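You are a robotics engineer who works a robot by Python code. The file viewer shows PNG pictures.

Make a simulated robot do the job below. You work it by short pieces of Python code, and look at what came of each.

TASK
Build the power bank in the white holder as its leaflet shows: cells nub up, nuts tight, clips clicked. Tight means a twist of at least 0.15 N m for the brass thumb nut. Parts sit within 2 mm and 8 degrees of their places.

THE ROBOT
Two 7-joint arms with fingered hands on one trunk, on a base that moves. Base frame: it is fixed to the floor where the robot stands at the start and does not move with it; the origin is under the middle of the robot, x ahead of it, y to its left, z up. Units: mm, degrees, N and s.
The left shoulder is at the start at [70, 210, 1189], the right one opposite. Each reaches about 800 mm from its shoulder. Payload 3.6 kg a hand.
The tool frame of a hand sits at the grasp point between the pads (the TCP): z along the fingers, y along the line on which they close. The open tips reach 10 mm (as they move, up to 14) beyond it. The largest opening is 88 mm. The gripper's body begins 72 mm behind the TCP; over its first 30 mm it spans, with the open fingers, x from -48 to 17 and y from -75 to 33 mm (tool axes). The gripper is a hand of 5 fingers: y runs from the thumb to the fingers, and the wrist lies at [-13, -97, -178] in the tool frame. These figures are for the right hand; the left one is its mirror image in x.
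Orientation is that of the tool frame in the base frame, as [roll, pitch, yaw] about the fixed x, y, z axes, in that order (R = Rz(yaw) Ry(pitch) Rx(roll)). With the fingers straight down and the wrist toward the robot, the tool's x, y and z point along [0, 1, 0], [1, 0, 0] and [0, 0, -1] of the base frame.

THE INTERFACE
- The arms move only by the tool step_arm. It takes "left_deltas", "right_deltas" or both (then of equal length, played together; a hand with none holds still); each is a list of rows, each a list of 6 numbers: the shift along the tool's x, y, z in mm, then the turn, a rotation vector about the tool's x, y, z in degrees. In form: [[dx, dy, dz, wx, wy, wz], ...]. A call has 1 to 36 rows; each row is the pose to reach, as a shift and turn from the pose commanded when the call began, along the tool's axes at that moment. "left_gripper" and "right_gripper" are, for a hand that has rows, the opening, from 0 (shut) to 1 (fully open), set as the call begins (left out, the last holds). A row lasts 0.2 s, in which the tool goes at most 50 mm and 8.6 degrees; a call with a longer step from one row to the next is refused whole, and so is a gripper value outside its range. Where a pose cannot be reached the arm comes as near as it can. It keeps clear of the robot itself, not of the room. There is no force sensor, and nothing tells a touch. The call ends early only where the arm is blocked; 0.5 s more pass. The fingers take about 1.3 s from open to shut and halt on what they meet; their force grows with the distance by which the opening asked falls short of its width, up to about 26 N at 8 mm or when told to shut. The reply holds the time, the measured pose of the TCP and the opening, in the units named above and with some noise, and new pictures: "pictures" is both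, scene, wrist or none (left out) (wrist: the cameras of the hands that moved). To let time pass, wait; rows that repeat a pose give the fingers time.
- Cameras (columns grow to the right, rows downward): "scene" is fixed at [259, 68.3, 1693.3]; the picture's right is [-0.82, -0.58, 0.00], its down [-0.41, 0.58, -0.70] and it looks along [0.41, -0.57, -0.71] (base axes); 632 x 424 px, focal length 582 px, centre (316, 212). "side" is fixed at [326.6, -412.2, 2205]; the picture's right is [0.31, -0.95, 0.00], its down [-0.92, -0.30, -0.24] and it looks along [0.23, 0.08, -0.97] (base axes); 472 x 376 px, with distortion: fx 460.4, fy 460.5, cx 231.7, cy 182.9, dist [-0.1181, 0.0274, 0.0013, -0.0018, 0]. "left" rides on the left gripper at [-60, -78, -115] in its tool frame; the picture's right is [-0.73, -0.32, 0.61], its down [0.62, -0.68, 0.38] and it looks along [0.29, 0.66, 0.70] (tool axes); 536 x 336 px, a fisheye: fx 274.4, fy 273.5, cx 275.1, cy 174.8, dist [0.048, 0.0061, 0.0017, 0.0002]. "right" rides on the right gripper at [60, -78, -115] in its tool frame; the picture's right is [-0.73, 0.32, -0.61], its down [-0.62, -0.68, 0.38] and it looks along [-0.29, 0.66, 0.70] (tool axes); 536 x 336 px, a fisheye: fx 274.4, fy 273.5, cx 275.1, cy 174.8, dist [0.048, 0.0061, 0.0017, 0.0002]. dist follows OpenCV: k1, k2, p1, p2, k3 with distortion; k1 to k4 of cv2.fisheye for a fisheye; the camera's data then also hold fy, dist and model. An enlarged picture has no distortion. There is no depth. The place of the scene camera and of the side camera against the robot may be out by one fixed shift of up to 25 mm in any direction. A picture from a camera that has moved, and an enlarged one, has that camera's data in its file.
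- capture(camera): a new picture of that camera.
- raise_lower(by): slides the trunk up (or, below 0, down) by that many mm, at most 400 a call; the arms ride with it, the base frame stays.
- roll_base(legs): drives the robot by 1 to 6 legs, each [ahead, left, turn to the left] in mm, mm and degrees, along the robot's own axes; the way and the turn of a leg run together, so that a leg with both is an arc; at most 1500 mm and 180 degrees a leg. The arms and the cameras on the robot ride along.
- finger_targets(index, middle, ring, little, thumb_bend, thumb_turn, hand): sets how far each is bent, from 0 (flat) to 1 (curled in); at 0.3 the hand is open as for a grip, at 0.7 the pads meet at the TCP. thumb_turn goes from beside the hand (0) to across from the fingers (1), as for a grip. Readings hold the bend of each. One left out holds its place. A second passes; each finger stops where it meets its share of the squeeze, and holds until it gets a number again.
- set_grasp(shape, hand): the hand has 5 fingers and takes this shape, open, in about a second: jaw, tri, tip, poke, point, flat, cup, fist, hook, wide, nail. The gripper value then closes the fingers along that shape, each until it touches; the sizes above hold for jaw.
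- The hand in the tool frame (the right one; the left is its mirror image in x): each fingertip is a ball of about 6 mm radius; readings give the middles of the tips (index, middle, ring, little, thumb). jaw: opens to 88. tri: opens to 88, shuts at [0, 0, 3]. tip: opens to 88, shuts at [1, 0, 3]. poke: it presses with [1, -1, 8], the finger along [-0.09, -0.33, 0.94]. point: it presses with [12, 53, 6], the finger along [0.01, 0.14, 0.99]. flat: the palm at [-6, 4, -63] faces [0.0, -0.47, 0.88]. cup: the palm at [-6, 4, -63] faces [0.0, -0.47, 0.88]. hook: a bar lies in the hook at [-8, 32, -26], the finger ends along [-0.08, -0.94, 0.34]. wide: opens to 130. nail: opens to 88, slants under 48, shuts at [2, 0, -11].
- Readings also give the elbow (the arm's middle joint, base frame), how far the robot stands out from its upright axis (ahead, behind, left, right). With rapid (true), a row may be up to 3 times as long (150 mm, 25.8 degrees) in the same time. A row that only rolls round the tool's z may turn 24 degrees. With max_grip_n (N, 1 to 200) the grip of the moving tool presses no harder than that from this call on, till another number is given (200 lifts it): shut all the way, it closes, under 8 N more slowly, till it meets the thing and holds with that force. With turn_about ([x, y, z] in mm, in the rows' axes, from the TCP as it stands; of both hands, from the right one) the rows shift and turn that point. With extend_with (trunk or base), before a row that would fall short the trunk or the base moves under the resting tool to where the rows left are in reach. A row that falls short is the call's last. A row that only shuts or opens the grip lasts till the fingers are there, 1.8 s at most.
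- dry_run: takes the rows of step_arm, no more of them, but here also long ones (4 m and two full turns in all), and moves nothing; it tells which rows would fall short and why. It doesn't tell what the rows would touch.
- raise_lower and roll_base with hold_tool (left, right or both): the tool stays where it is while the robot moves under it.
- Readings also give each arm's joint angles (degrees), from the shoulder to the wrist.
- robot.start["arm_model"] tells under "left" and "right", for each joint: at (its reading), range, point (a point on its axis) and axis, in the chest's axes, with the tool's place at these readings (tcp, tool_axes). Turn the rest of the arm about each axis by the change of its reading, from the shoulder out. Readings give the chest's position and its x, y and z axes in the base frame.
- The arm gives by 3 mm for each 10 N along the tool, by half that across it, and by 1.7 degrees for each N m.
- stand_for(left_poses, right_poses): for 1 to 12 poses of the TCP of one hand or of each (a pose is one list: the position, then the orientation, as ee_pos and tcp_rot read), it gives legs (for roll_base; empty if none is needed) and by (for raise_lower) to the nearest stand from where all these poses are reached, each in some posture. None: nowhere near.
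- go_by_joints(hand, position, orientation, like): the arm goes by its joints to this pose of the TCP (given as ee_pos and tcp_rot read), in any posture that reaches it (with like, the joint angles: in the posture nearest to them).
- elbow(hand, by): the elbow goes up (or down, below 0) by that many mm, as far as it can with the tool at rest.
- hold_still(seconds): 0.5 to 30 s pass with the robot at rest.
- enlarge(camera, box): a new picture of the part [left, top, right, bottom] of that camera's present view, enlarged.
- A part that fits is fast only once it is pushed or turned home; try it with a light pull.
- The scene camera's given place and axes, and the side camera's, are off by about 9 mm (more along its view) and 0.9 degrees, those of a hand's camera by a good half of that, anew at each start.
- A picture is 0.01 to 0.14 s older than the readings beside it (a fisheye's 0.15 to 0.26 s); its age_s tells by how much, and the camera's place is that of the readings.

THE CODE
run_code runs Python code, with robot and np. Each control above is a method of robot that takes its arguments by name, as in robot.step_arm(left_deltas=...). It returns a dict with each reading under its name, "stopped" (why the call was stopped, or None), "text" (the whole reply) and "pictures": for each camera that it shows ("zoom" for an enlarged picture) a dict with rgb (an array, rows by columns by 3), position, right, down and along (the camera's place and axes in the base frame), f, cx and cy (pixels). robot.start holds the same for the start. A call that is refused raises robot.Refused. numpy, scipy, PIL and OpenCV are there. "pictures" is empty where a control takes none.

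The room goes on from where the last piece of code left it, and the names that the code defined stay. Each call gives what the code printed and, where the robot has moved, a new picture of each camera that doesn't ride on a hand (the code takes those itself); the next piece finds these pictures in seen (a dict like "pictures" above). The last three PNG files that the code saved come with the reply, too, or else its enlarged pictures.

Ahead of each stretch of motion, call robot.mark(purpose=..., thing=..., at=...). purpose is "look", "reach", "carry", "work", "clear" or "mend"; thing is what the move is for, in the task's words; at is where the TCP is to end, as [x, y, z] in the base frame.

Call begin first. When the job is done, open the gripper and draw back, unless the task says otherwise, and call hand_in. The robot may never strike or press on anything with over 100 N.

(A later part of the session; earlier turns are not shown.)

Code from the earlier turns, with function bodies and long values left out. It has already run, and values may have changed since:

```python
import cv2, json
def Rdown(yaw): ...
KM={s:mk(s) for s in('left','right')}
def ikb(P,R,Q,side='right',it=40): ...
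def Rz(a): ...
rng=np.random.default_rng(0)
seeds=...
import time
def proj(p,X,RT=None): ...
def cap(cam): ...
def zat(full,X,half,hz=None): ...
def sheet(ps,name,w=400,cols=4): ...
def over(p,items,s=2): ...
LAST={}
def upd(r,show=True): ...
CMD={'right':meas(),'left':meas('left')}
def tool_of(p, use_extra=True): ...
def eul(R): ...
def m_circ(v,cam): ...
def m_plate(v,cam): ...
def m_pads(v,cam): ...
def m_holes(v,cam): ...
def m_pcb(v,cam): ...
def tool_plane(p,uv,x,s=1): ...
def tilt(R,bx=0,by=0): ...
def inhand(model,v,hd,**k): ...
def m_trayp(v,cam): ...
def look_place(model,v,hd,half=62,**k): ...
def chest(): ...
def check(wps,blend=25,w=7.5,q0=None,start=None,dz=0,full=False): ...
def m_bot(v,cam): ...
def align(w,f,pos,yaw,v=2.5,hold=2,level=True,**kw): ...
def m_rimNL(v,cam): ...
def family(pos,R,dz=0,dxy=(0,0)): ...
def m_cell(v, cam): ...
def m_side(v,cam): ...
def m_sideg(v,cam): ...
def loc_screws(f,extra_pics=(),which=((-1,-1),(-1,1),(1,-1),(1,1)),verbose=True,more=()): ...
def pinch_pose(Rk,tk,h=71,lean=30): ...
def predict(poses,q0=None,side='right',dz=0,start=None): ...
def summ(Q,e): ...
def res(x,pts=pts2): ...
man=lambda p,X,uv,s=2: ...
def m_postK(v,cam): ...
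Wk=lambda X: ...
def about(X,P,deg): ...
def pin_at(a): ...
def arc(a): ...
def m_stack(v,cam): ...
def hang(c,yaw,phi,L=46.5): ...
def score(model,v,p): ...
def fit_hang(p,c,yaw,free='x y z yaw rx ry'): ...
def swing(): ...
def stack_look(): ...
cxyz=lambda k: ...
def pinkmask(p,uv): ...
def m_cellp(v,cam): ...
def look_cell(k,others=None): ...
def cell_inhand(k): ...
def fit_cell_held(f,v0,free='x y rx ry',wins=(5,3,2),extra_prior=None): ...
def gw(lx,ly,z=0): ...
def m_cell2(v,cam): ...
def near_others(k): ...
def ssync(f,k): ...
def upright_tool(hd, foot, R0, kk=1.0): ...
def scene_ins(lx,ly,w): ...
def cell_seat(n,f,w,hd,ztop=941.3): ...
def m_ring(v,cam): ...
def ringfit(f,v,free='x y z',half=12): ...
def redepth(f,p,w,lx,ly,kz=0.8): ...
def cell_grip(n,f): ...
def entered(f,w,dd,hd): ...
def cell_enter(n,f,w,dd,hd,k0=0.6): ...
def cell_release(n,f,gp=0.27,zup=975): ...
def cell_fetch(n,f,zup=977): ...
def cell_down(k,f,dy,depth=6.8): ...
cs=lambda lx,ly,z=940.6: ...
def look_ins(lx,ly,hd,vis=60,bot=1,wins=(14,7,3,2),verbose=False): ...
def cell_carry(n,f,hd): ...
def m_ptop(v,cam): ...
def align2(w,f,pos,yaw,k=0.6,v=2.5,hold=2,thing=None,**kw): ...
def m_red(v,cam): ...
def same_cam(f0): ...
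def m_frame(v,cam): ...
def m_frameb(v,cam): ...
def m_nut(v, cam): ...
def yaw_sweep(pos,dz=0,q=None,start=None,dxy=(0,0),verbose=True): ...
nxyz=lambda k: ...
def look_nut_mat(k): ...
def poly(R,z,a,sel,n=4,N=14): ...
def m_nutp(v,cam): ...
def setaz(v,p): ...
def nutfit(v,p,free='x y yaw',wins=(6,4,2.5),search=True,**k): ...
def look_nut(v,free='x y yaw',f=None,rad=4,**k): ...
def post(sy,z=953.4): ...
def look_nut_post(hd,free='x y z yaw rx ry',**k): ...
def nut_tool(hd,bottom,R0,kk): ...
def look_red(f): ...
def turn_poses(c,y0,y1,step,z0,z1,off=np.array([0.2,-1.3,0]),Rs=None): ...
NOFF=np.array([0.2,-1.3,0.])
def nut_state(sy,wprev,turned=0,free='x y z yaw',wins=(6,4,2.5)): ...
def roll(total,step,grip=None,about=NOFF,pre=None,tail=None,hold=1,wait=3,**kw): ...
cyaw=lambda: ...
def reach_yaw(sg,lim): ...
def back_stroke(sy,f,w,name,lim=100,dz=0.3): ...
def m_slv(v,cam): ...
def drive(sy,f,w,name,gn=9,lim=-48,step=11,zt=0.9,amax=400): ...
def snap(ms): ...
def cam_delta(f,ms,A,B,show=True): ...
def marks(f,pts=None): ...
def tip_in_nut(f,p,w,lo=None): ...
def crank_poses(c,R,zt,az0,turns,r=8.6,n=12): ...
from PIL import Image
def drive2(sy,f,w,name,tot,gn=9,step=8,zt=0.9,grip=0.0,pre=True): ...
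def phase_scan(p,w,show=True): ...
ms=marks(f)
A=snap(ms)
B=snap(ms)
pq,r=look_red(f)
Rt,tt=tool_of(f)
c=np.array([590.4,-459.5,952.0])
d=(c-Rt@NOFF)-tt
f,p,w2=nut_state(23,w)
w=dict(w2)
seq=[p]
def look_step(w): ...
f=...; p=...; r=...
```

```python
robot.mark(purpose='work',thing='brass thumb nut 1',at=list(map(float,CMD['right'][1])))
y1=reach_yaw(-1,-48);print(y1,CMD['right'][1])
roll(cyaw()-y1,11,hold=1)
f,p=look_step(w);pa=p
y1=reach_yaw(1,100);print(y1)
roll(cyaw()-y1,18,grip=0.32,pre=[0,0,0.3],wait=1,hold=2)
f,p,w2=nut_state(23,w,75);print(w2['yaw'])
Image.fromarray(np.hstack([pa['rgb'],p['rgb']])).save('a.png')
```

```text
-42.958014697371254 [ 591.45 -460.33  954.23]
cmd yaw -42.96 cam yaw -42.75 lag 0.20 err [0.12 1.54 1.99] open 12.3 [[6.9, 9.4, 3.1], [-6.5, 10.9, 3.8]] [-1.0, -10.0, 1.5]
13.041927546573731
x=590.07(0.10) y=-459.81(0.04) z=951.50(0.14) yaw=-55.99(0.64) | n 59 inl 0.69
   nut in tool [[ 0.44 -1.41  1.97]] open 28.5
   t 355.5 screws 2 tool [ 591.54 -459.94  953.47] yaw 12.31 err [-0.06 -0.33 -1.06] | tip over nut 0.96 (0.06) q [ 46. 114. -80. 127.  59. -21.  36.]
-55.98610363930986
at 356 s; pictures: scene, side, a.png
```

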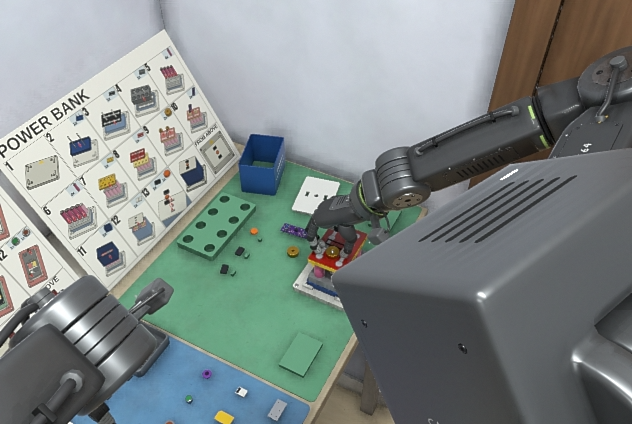

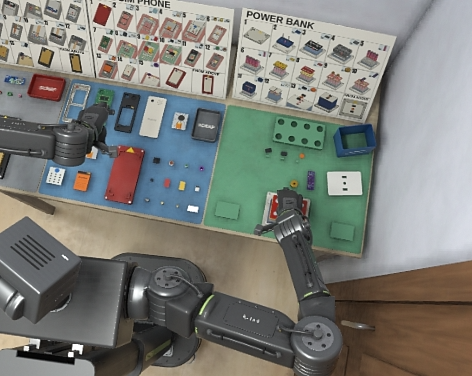

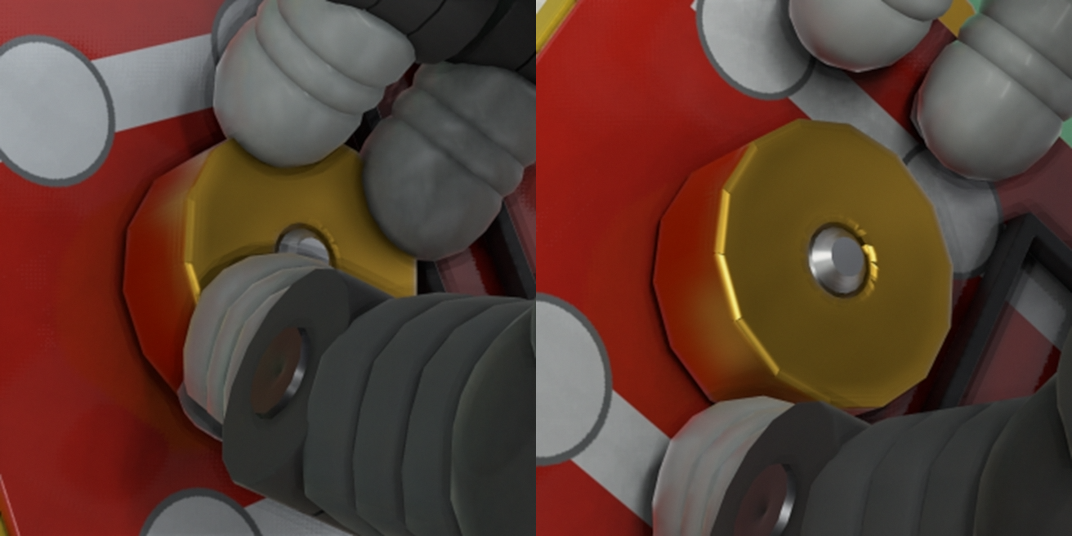

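```python
R0,t0=CMD['right']
Rc,cc=chest();q=np.array(LAST['right_joint angles'])
S=np.r_[seeds,q+rng.normal(0,25,(300,7))];rg=KM['right'][5];S=np.clip(S,rg[:,0],rg[:,1])
Q,e,pts=ikb(Rc.T@(t0-cc),Rc.T@R0,S);ok=(e<0.5)&(Q[:,5]<0);Q=Q[ok];E=pts[ok,3]@Rc.T+cc
last=None
for i in np.argsort(-E[:,2]):
    if last is None or np.linalg.norm(E[i]-last)>25:
        last=E[i];res=[]
        for ys in(np.arange(13,110,4),np.arange(13,-70,-4)):
            Qs,el,er=predict([(Rdown(y),t0) for y in ys],q0=Q[i]);m=np.minimum(Qs-rg[:,0],rg[:,1]-Qs).min(1)[1:];bad=np.where(m<4)[0];k=bad[0]-1 if len(bad) else len(ys)-1
            res.append((ys[k],np.abs(Qs[:k+2,5]).min().round(0)))
        print(Q[i].round(0),E[i].round(0),res)
```

```text
[ -0. 125. -53. 127. -30. -11. 138.] [ 354. -536. 1382.] [(np.int64(105), np.float64(2.0)), (np.int64(-63), np.float64(11.0))]
[  9. 121. -57. 127.   5.  -9. 101.] [ 332. -551. 1365.] [(np.int64(109), np.float64(2.0)), (np.int64(-55), np.float64(9.0))]
[ 18. 118. -62. 127.  31. -11.  72.] [ 315. -561. 1349.] [(np.int64(109), np.float64(2.0)), (np.int64(-47), np.float64(11.0))]
[ 28. 116. -68. 127.  47. -14.  53.] [ 299. -570. 1332.] [(np.int64(109), np.float64(3.0)), (np.int64(-47), np.float64(14.0))]
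[ 39. 115. -75. 127.  56. -18.  41.] [ 284. -576. 1312.] [(np.int64(109), np.float64(7.0)), (np.int64(-43), np.float64(18.0))]
[ 51. 114. -83. 127.  61. -23.  33.] [ 270. -581. 1292.] [(np.int64(105), np.float64(16.0)), (np.int64(-43), np.float64(23.0))]
[ 63. 114. -92. 127.  64. -27.  28.] [ 258. -585. 1270.] [(np.int64(101), np.float64(24.0)), (np.int64(-43), np.float64(27.0))]
[  75.  114. -100.  127.   65.  -32.   23.] [ 247. -586. 1248.] [(np.int64(101), np.float64(29.0)), (np.int64(-39), np.float64(32.0))]
[  87.  115. -108.  127.   66.  -37.   19.] [ 237. -585. 1223.] [(np.int64(101), np.float64(35.0)), (np.int64(-39), np.float64(37.0))]
[  99.  117. -115.  127.   66.  -42.   16.] [ 228. -582. 1197.] [(np.int64(97), np.float64(41.0)), (np.int64(-35), np.float64(42.0))]
[ 114.  122. -124.  127.   66.  -50.   11.] [ 219. -574. 1157.] [(np.int64(93), np.float64(49.0)), (np.int64(-27), np.float64(50.0))]
[ 124.  126. -129.  127.   65.  -57.    7.] [ 215. -562. 1121.] [(np.int64(85), np.float64(56.0)), (np.int64(-23), np.float64(57.0))]
[ 136.  132. -132.  127.   63.  -66.    2.] [ 216. -541. 1077.] [(np.int64(65), np.float64(65.0)), (np.int64(-11), np.float64(66.0))]
[ 142.  136. -133.  127.   61.  -71.   -1.] [ 220. -527. 1053.] [(np.int64(53), np.float64(71.0)), (np.int64(-3), np.float64(71.0))]
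[ 147.  139. -134.  127.   60.  -76.   -4.] [ 225. -513. 1033.] [(np.int64(37), np.float64(75.0)), (np.int64(9), np.float64(76.0))]
[-29.  37.  46. 127.  58. -80.  -7.] [ 232. -497. 1014.] [(np.int64(109), np.float64(80.0)), (np.int64(-67), np.float64(80.0))]
at 356 s; pictures: none, as the robot has not moved
```

```python
robot.mark(purpose='work',thing='brass thumb nut 1',at=list(map(float,CMD['right'][1])))
upd(robot.elbow(hand='right',by=-75))
y1=reach_yaw(1,100);print(y1)
roll(cyaw()-y1,18,pre=[0,0,0.3],hold=2)
w=dict(w2);f,p,w2=nut_state(23,w);print(w2['yaw'])
Image.fromarray(p['rgb']).save('a.png')
```

```text
t 356.9 stop None pos [591.7, -460.5, 955.4] rot [179.9, -0.1, 102.8] open 28.1 q [83.0, 115.4, -104.4, 127.5, 66.5, -36.0, 20.7] elbow [237.6, -584.9, 1231.3] chest z 1223.5
97.04186920556972
x=590.14(0.04) y=-459.18(0.07) z=952.05(0.11) yaw=-45.33(0.46) | n 66 inl 0.73
   nut in tool [[-0.24 -0.7   2.7 ]] open 27.9
   t 358.8 screws 2 tool [ 589.81 -458.52  954.75] yaw 96.95 err [-0.52 -0.12 -0.08] | tip over nut 0.99 (0.01) q [  88.   98. -104.   98.  127.  -74.  -96.]
-45.33043673482787
at 359 s; pictures: scene, side, a.png
```

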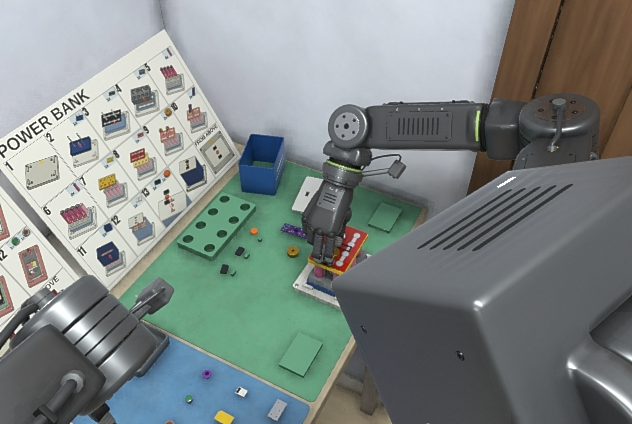

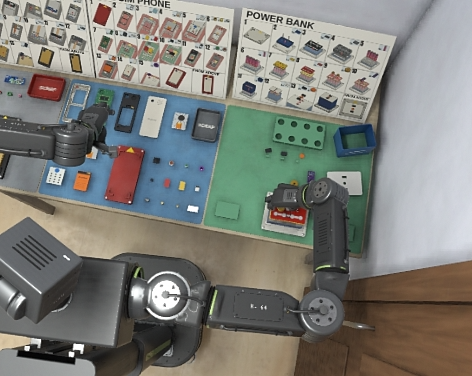

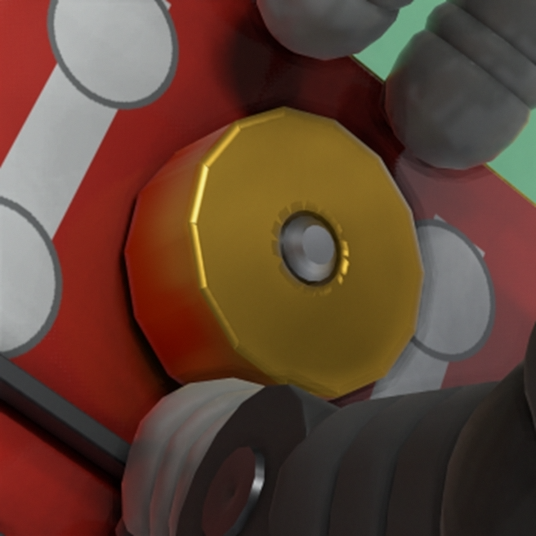

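```python
def roll2(total,step,grip=None,pre=None,tail=None,wait=3,hold=1,about=NOFF,**kw):
    n=int(np.ceil(abs(total)/step))+1;wt=np.ones(n);wt[0]=wt[-1]=0.5;fr=np.cumsum(wt)/wt.sum()
    R0,t0=CMD['right'];d=np.zeros(3) if pre is None else R0.T@np.array(pre,float);e=np.zeros(3) if tail is None else R0.T@np.array(tail,float)
    rows=[list(map(float,d))+[0.,0.,0.]]*wait+[list(map(float,d+e*a))+[0.,0.,float(a*total)] for a in fr];rows+=[rows[-1]]*hold
    args=dict(right_deltas=rows,turn_about=list(map(float,about)))
    if grip is not None: args['right_gripper']=float(grip)
    r=robot.step_arm(**args,**kw);upd(r,False);R=R0@Rz(total);CMD['right']=(R,t0+R0@(about+d+e)-R@about)
    if r['stopped']: print('STOPPED',r['text'][:300])
    return r
def stroke(f,w,name,cxy,y1,z0,z1,gn=9,step=12):
    Rt,tt=tool_of(f);d=(np.r_[cxy,0]-Rt@NOFF)-tt;d[:2]*=0.6;d[2]=(z0-tt[2])*0.8
    robot.mark(purpose='work',thing=name,at=list(map(float,CMD['right'][1]+d)))
    roll2(cyaw()-y1,step,grip=0.0,pre=d,tail=[0,0,z1-z0],wait=4,max_grip_n=gn,hold=1)
    return look_step(w)
w=dict(w2);pa=p
f,p=stroke(f,w,'brass thumb nut 1',(590.3,-459.4),-29,953.9,953.2)
Image.fromarray(np.hstack([pa['rgb'],p['rgb']])).save('a.png')
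```

```text
cmd yaw -29.00 cam yaw -28.61 lag 0.39 err [ 0.37 -1.75  0.15] open 10.7 [[6.9, 8.1, 2.7], [-6.6, 8.3, 4.2]] [0.1, -13.8, 2.6]
at 363 s; pictures: scene, side, a.png
```

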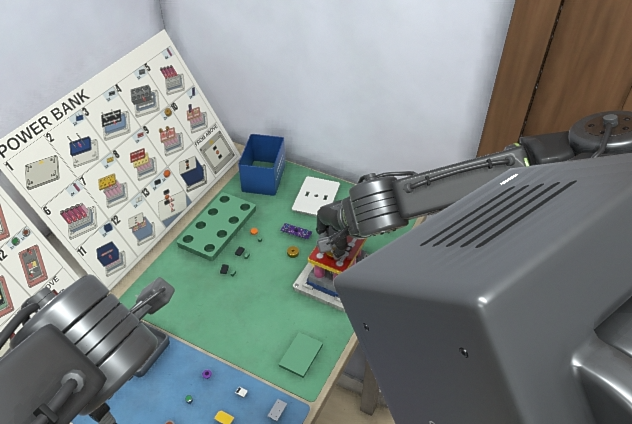

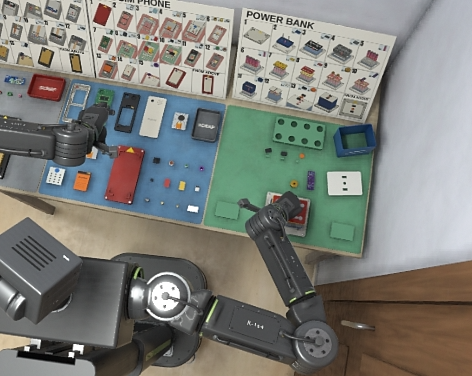

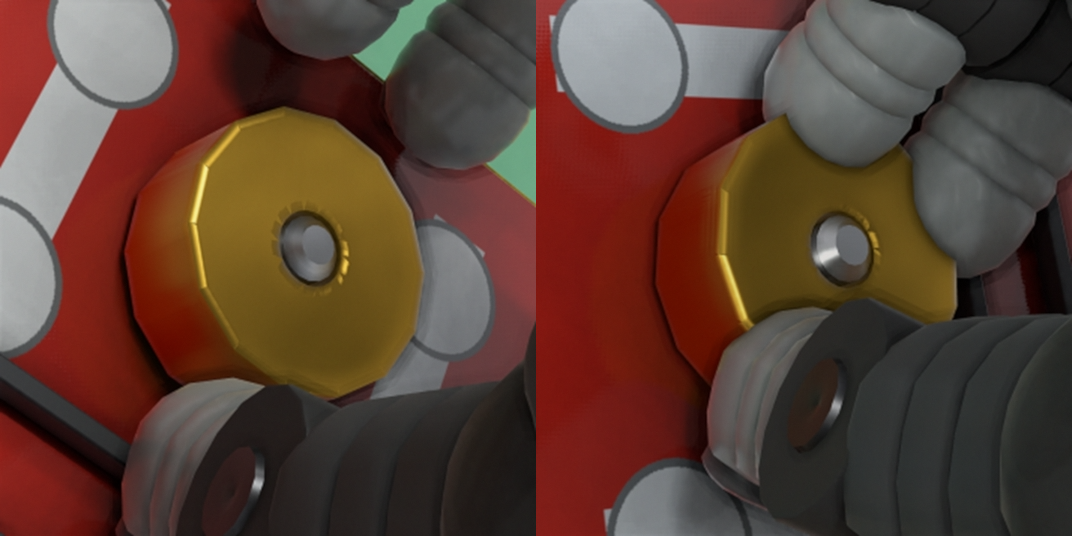

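```python
def release(f,w,sy,name,op=0.32):
    ms=marks(f);A=snap(ms)
    robot.mark(purpose='work',thing=name,at=list(map(float,CMD['right'][1])))
    r=robot.step_arm(right_deltas=[[0,0,0,0,0,0]],right_gripper=op);upd(r,False)
    time.sleep(0.4);B=snap(ms);e=cam_delta(f,ms,A,B)
    return nut_state(sy,w)+(e,)
pa=p
f,p,w2,e=release(f,dict(w,yaw=w['yaw']-120,z=951.5),23,'brass thumb nut 1')
Image.fromarray(np.hstack([pa['rgb'],p['rgb']])).save('a.png')
```

```text
marks 10 turn deg [ 0.09 -0.03 -0.27] +- 0.005 shift [ 0.4   1.88 -0.07] rms 1.43 => twist 0.157 N m
x=590.26(0.06) y=-459.67(0.12) z=951.47(0.16) yaw=-181.99(0.68) | n 65 inl 0.60
   nut in tool [[-0.6  -1.98  2.13]] open 30.1
   t 364.7 screws 2 tool [ 592.27 -460.11  953.61] yaw -28.83 err [0.62 0.15 0.16] | tip over nut 1.25 (0.02) q [  90.  109. -111.  137.   36.  -66.   84.]
at 365 s; pictures: scene, side, a.png
```

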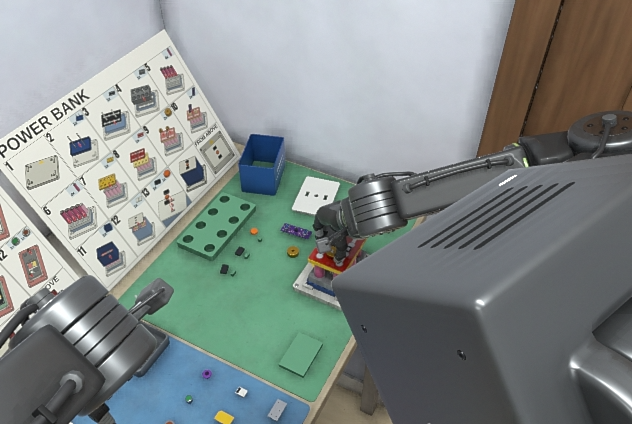

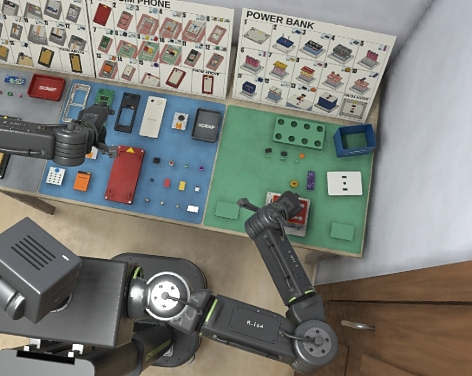

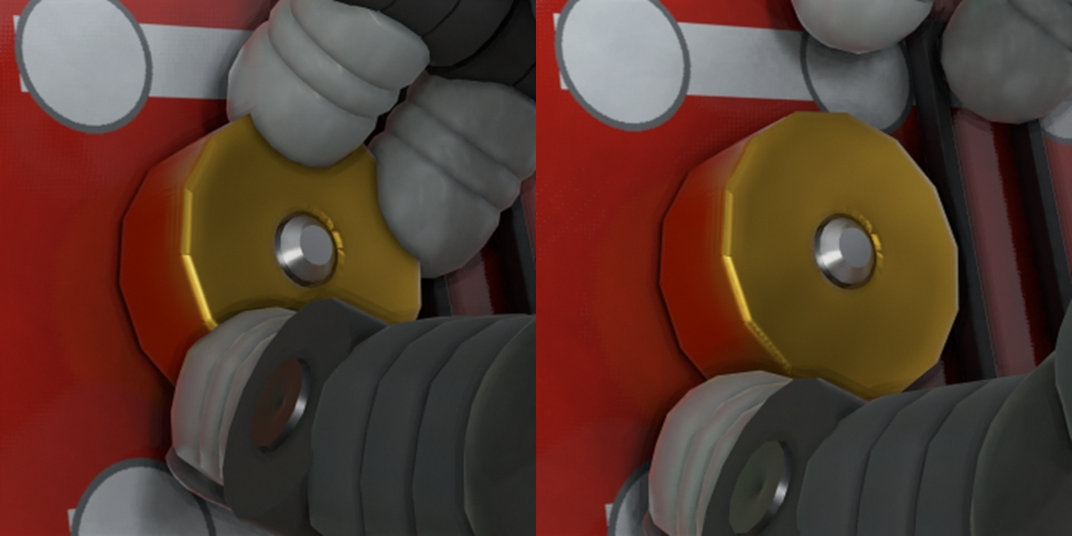

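```python
TIPH=1.25
def swing(f,w,sy,name,cxy,lim,z,op=None):
    Rt,tt=tool_of(f);d=(np.r_[cxy,0]-Rt@NOFF)-tt;d[:2]*=0.5;d[2]=(z-tt[2])*0.8
    y1=reach_yaw(1,lim);robot.mark(purpose='work',thing=name,at=list(map(float,CMD['right'][1]+d)))
    roll2(cyaw()-y1,18,grip=op,pre=d,wait=1 if op else 0,hold=1)
    return nut_state(sy,w)
w=dict(w2)
f,p,w2=swing(f,w,23,'brass thumb nut 1',(590.3,-459.5),100,955.0);print('moved on return',w2['yaw']-w['yaw']);w=dict(w2);pa=p
f,p=stroke(f,w,'brass thumb nut 1',(590.3,-459.4),-29,953.8,953.0);pb=p
f,p,w2,e=release(f,dict(w,yaw=w['yaw']-120,z=951.3),23,'brass thumb nut 1')
Image.fromarray(np.hstack([pa['rgb'],pb['rgb'],p['rgb']])).save('a.png')
```

```text
x=590.41(0.04) y=-459.29(0.08) z=951.44(0.11) yaw=-185.14(0.47) | n 64 inl 0.69
   nut in tool [[ 0.07 -1.    3.53]] open 29.3
   t 367.1 screws 2 tool [ 590.33 -458.3   954.97] yaw 98.52 err [ 0.19 -0.06  0.41] | tip over nut 1.24 (0.01) q [  85.   97. -102.   97.  127.  -74.  -97.]
moved on return -3.1495005665589986
cmd yaw -29.00 cam yaw -28.16 lag 0.84 err [-0.03  0.28  0.69] open 11.3 [[8.3, 8.4, 2.3], [-8.4, 9.9, 3.6]] [-0.6, -13.8, 1.5]
marks 10 turn deg [-0.12 -0.   -0.83] +- 0.005 shift [ 0.45 -0.02  0.52] rms 1.67 => twist 0.491 N m
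x=590.11(0.04) y=-459.62(0.07) z=951.41(0.10) yaw=-305.43(0.45) | n 67 inl 0.70
   nut in tool [[-0.23 -1.19  2.41]] open 29.9
   t 373.1 screws 2 tool [ 591.24 -459.99  953.83] yaw -28.88 err [0.08 0.24 1.  ] | tip over nut 1.24 (0.02) q [  84.  109. -106.  137.   36.  -66.   85.]
at 373 s; pictures: scene, side, a.png
```

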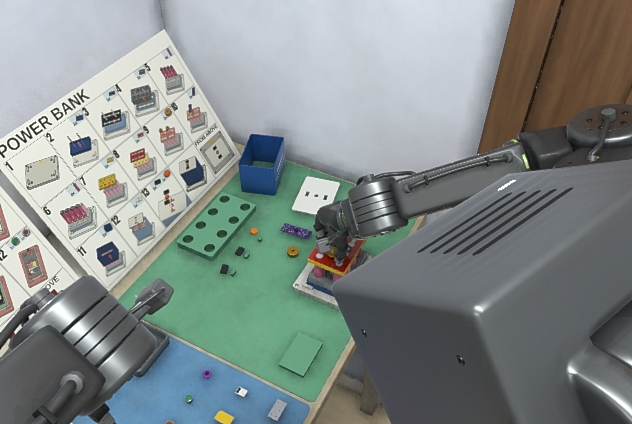

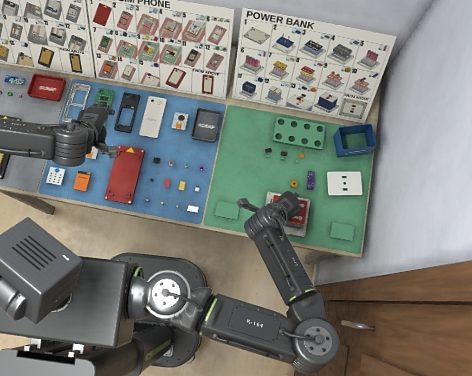

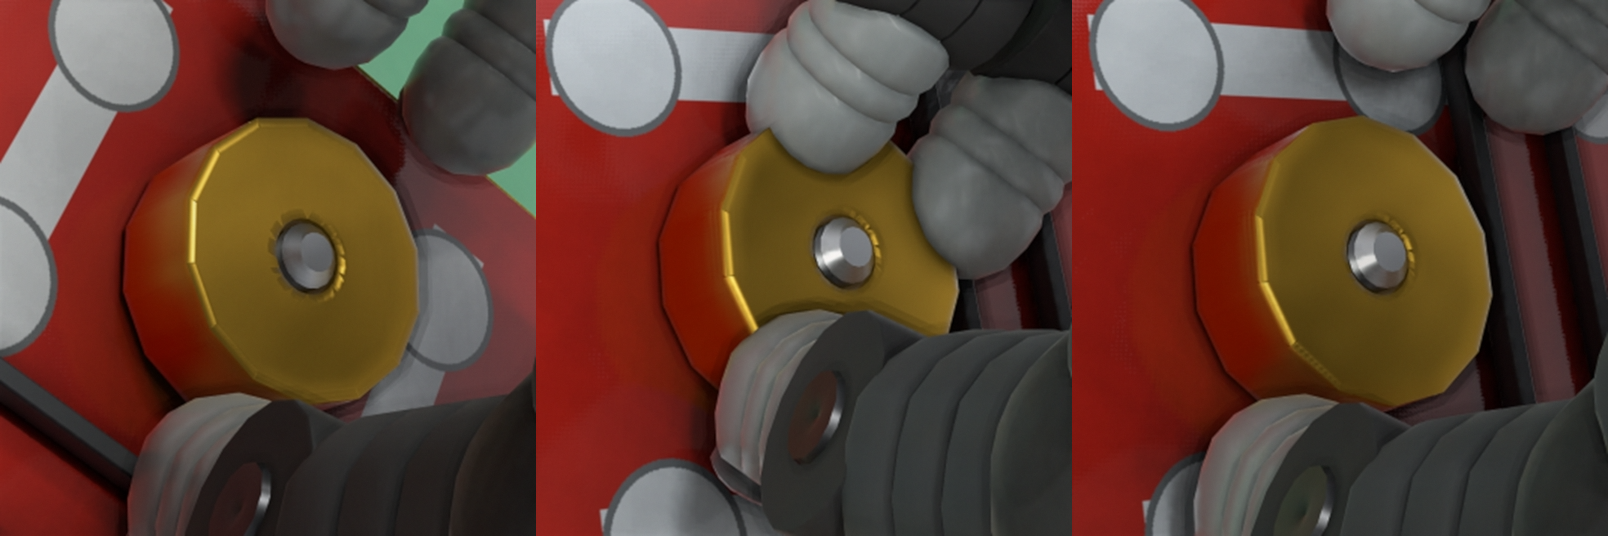

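```python
def hole_crop(p,w,s=4,r=60):
    uv=proj(p,[w['x'],w['y'],w['z']])[0].astype(int);return cv2.resize(p['rgb'][uv[1]-r:uv[1]+r,uv[0]-r:uv[0]+r],None,fx=s,fy=s,interpolation=cv2.INTER_CUBIC),uv-r
tn=tip_in_nut(f,p,w2);print(tn,w2)
im=over(p,[(m_nutp,w2),(m_circ,tn[2])],s=3)
uv=(proj(p,[w2['x'],w2['y'],w2['z']])[0]*3).astype(int)
Image.fromarray(im[uv[1]-500:uv[1]+500,uv[0]-600:uv[0]+500]).save('a.png')
Image.fromarray(np.hstack([hole_crop(pa,w)[0],hole_crop(p,w2)[0]])).save('b.png')
```

```text
(np.float64(1.2446146191393836), np.float64(0.018851586629954564), {'x': 590.0724255860255, 'y': -459.5817457174225, 'z': np.float64(952.7106092955743), 'r': 1.42, 'pol': 0}) {'x': 590.108993053126, 'y': -459.61716386394136, 'z': 951.4106092955743, 'rh': 2.8959134410207015, 'rt': 10.75, 'rb': 10.7, 'h': 8.47816222598389, 'R': 11.137913258051924, 'yaw': -305.4320322574304, 'az': 58.39488064146067, 'rx': 0, 'ry': 0}
at 373 s; pictures: a.png, b.png
```

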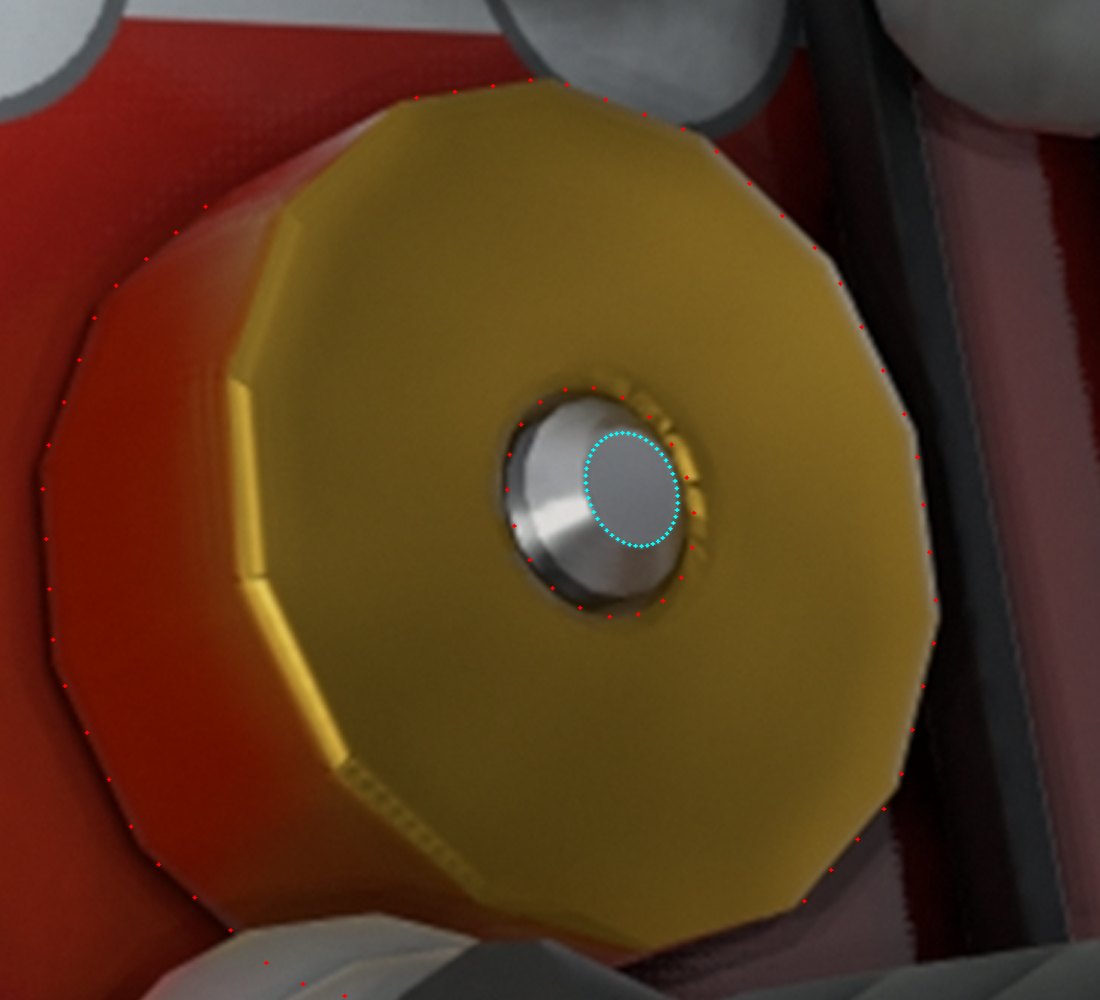

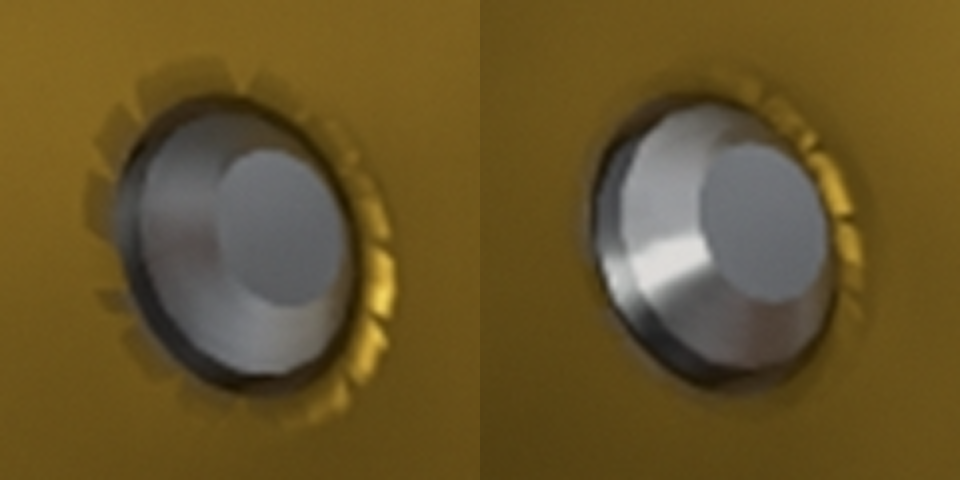

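```python
def tipm(p,w,z0=None):
    # hole ring by its dark line, tip flat by its edge; height from their offset
    g=cv2.GaussianBlur(cv2.cvtColor(p['rgb'],cv2.COLOR_RGB2GRAY).astype(np.float32),(0,0),0.8)
    from scipy.ndimage import map_coordinates as mc
    from scipy.optimize import minimize
    rgb=cv2.GaussianBlur(p['rgb'].astype(np.float32),(0,0),0.8);yel=(rgb[...,0]-rgb[...,2])
    a=np.linspace(0,2*np.pi,72,endpoint=False);U=np.c_[np.cos(a),np.sin(a),0*a]
    def samp(img,c,r):
        uv=proj(p,c+U*r);return mc(img,[uv[:,1],uv[:,0]],order=1)
    c0=np.array([w['x'],w['y'],w['z']])
    def cost(x): c=c0+[x[0],x[1],0];return -np.mean(np.sqrt(np.maximum(samp(yel,c,x[2]+0.15)-samp(yel,c,x[2]-0.15),0)))
    bs=min((minimize(cost,[dx,dy,2.95],method='Nelder-Mead',options=dict(initial_simplex=np.array([dx,dy,2.95])+np.r_[np.zeros((1,3)),np.eye(3)*0.1],xatol=0.003,fatol=1e-4)) for dx,dy in[(0,0),(.2,0),(-.2,0),(0,.2),(0,-.2)]),key=lambda s:s.fun)
    c=c0+[bs.x[0],bs.x[1],0];tn=tip_in_nut(None,p,dict(w,x=c[0],y=c[1]),z0)
    return tn[0],tn[1],bs.x[2]
print(tipm(pa,w),tipm(p,w2),tipm(seq[0],dict(w2,x=590.52,y=-459.66,z=951.65),0.8))
w=dict(w2);pk=p
f,p,w2=swing(f,w,23,'brass thumb nut 1',(590.2,-459.6),36,954.6);print('moved on return',w2['yaw']-w['yaw'],tipm(p,w2));w=dict(w2);pa=p
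Image.fromarray(p['rgb']).save('a.png')
```

```text
(np.float64(1.341622930424819), np.float64(0.007386925847889953), np.float64(2.927136079346741)) (np.float64(1.4894809141156884), np.float64(0.040730307126319205), np.float64(2.8600581723569443)) (np.float64(1.0301881605814742), np.float64(0.035042219992055396), np.float64(2.8804094767694943))
x=590.63(0.08) y=-459.60(0.01) z=950.95(0.10) yaw=-305.28(0.46) | n 64 inl 0.75
   nut in tool [[-1.04 -0.82  2.5 ]] open 29.9
   t 374.8 screws 2 tool [ 590.71 -458.29  953.45] yaw 34.80 err [-0.6   0.76  0.01] | tip over nut 1.27 (0.02) q [ 73. 113. -97. 120. 101. -32. -27.]
moved on return 0.15685580127552612 (np.float64(1.5307074063005075), np.float64(0.08523070411854393), np.float64(2.8807871457978))
at 375 s; pictures: scene, side, a.png
```

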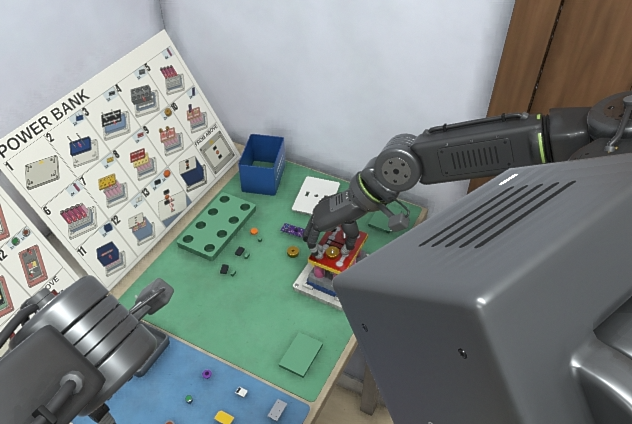

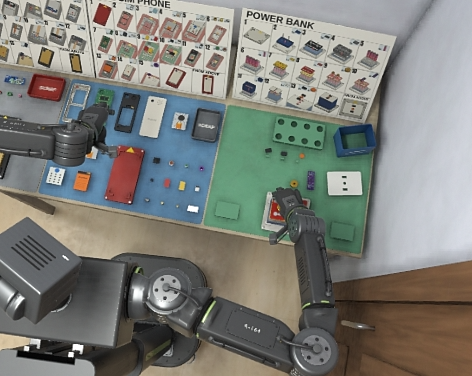

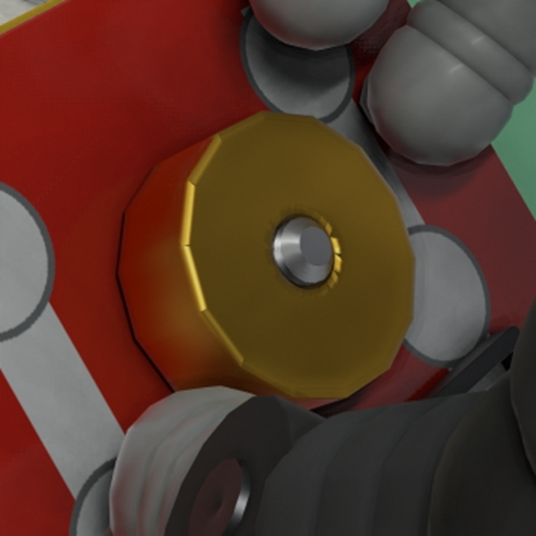

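```python
TIPH=1.4
def step_turn(a):
    r=robot.step_arm(right_deltas=[[0,0,0,0,0,float(a)]]*2,turn_about=list(map(float,NOFF)));upd(r,False)
    R0,t0=CMD['right'];R=R0@Rz(a);CMD['right']=(R,t0+R0@NOFF-R@NOFF)
Rt,tt=tool_of(f);d=(np.r_[590.3,-459.6,0]-Rt@NOFF)-tt;d[:2]*=0.6;d[2]=(952.7-tt[2])*0.8;print(d)
robot.mark(purpose='work',thing='brass thumb nut 1',at=list(map(float,CMD['right'][1]+d)))
seq=[p]
roll2(10,10,grip=0.0,pre=d,wait=5,max_grip_n=16,hold=1)
f,p=look_step(w);seq.append(p)
for i in range(2):
    step_turn(10);f,p=look_step(w);seq.append(p)
Image.fromarray(np.vstack([np.hstack([q['rgb'] for q in seq[:2]]),np.hstack([q['rgb'] for q in seq[2:4]])])).save('a.png')
```

```text
[ 0.47 -0.44 -0.6 ]
cmd yaw 25.00 cam yaw 24.95 lag -0.05 err [-0.34  0.23 -0.48] open 6.4 [[8.3, 8.5, 2.7], [-8.2, 9.3, 3.8]] [-2.1, -12.4, 1.9]
cmd yaw 15.00 cam yaw 15.55 lag 0.55 err [-1.85  0.26 -1.13] open 4.8 [[8.1, 7.0, 3.0], [-9.4, 6.7, 2.7]] [-2.0, -10.4, 1.6]
cmd yaw 5.00 cam yaw 5.96 lag 0.96 err [-1.46  0.03 -1.02] open 4.6 [[8.1, 7.0, 3.0], [-9.4, 6.7, 2.7]] [-2.0, -10.4, 1.6]
at 379 s; pictures: scene, side, a.png
```

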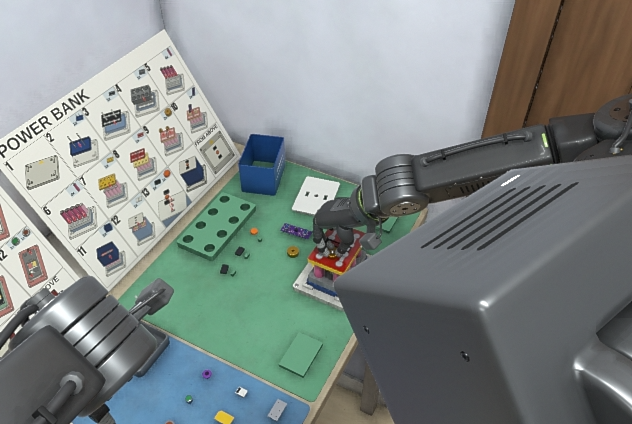

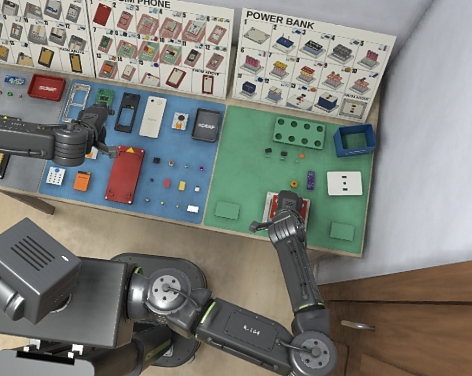

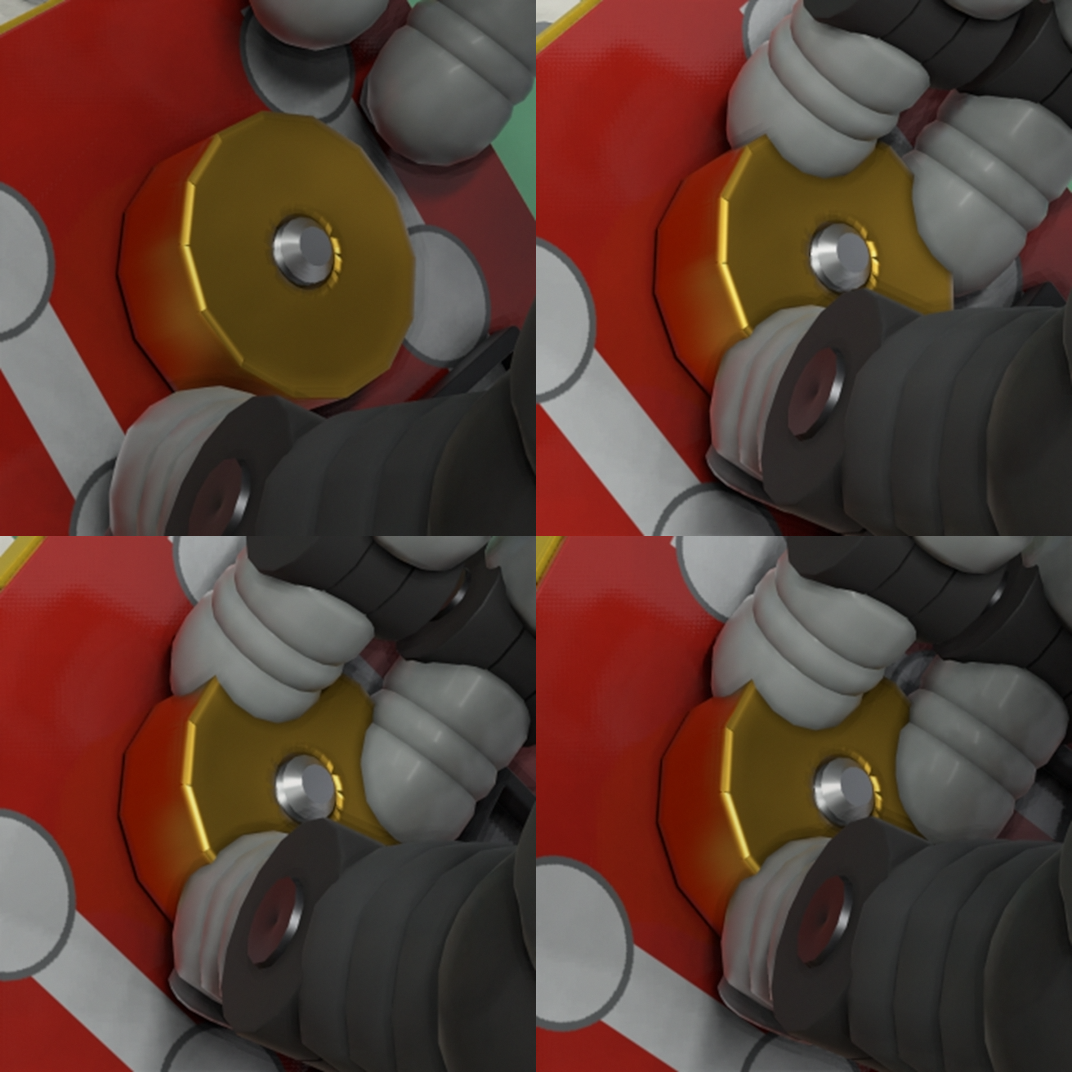

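```python
robot.mark(purpose='work',thing='brass thumb nut 1',at=list(map(float,CMD['right'][1])))
seq=[p]
for i in range(3):
    step_turn(11);f,p=look_step(w);seq.append(p)
Image.fromarray(np.vstack([np.hstack([q['rgb'] for q in seq[:2]]),np.hstack([q['rgb'] for q in seq[2:4]])])).save('a.png')
pq,r=look_red(f);Image.fromarray(pq['rgb']).save('c.png')
```

```text
cmd yaw -6.00 cam yaw -6.13 lag -0.13 err [-1.01  0.51 -0.98] open 4.5 [[7.9, 5.6, 2.7], [-8.3, 6.0, 3.1]] [-1.8, -10.8, 1.5]
cmd yaw -17.00 cam yaw -17.10 lag -0.10 err [-1.05  1.55 -1.21] open 4.2 [[7.9, 5.6, 2.7], [-8.3, 6.0, 3.1]] [-2.4, -11.2, 1.6]
cmd yaw -28.00 cam yaw -26.85 lag 1.15 err [-0.18  1.27 -0.49] open 4.1 [[7.9, 5.6, 2.7], [-8.3, 6.0, 3.1]] [-2.4, -11.2, 1.6]
x=592.75(0.04) y=-480.92(0.08) z=943.97(0.13) yaw=6.94(0.05) | n 97 inl 0.52
at 381 s; pictures: scene, side, a.png, c.png
```

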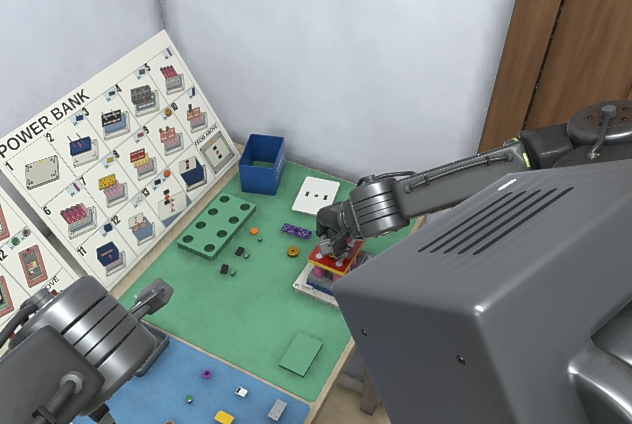

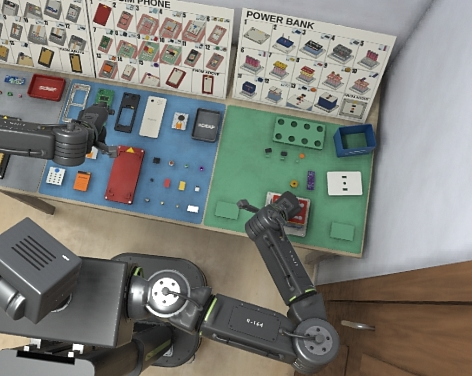

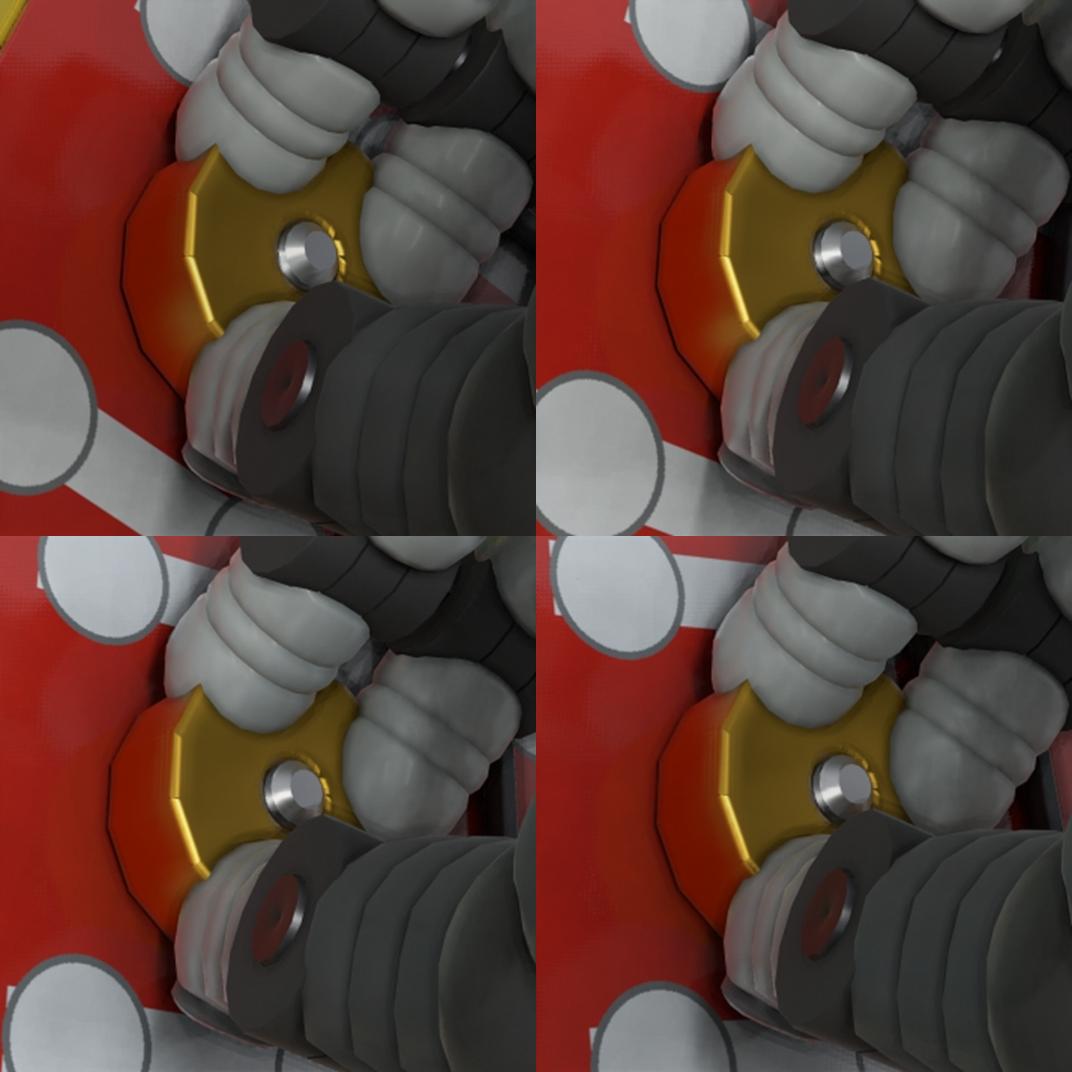

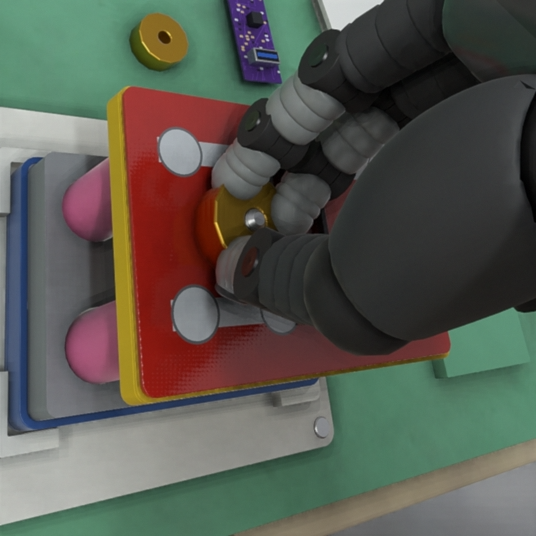

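```python
pa=p
f,p,w2,e=release(f,dict(w,yaw=w['yaw']-58,z=951.0),23,'brass thumb nut 1');print(tipm(p,w2))
Image.fromarray(np.hstack([pa['rgb'],p['rgb'],pk['rgb']])).save('a.png')
pq,r=look_red(f);Image.fromarray(pq['rgb']).save('c.png')
```

```text
marks 12 turn deg [-0.02  0.01 -1.32] +- 0.004 shift [ 1.04 -0.96  1.6 ] rms 2.75 => twist 0.775 N m
x=590.25(0.04) y=-459.64(0.08) z=951.23(0.10) yaw=-362.75(0.47) | n 65 inl 0.78
   nut in tool [[-0.14 -2.03  2.5 ]] open 30.4
   t 382.8 screws 2 tool [ 592.09 -460.46  953.75] yaw -27.99 err [0.45 0.39 0.91] | tip over nut 1.33 (0.03) q [  81.  109. -104.  137.   36.  -64.   85.]
(np.float64(1.6398790754100219), np.float64(0.04198910116431303), np.float64(2.8914296606558434))
x=593.64(0.04) y=-483.01(0.07) z=941.95(0.09) yaw=7.02(0.05) | n 104 inl 0.70
at 383 s; pictures: scene, side, a.png, c.png
```

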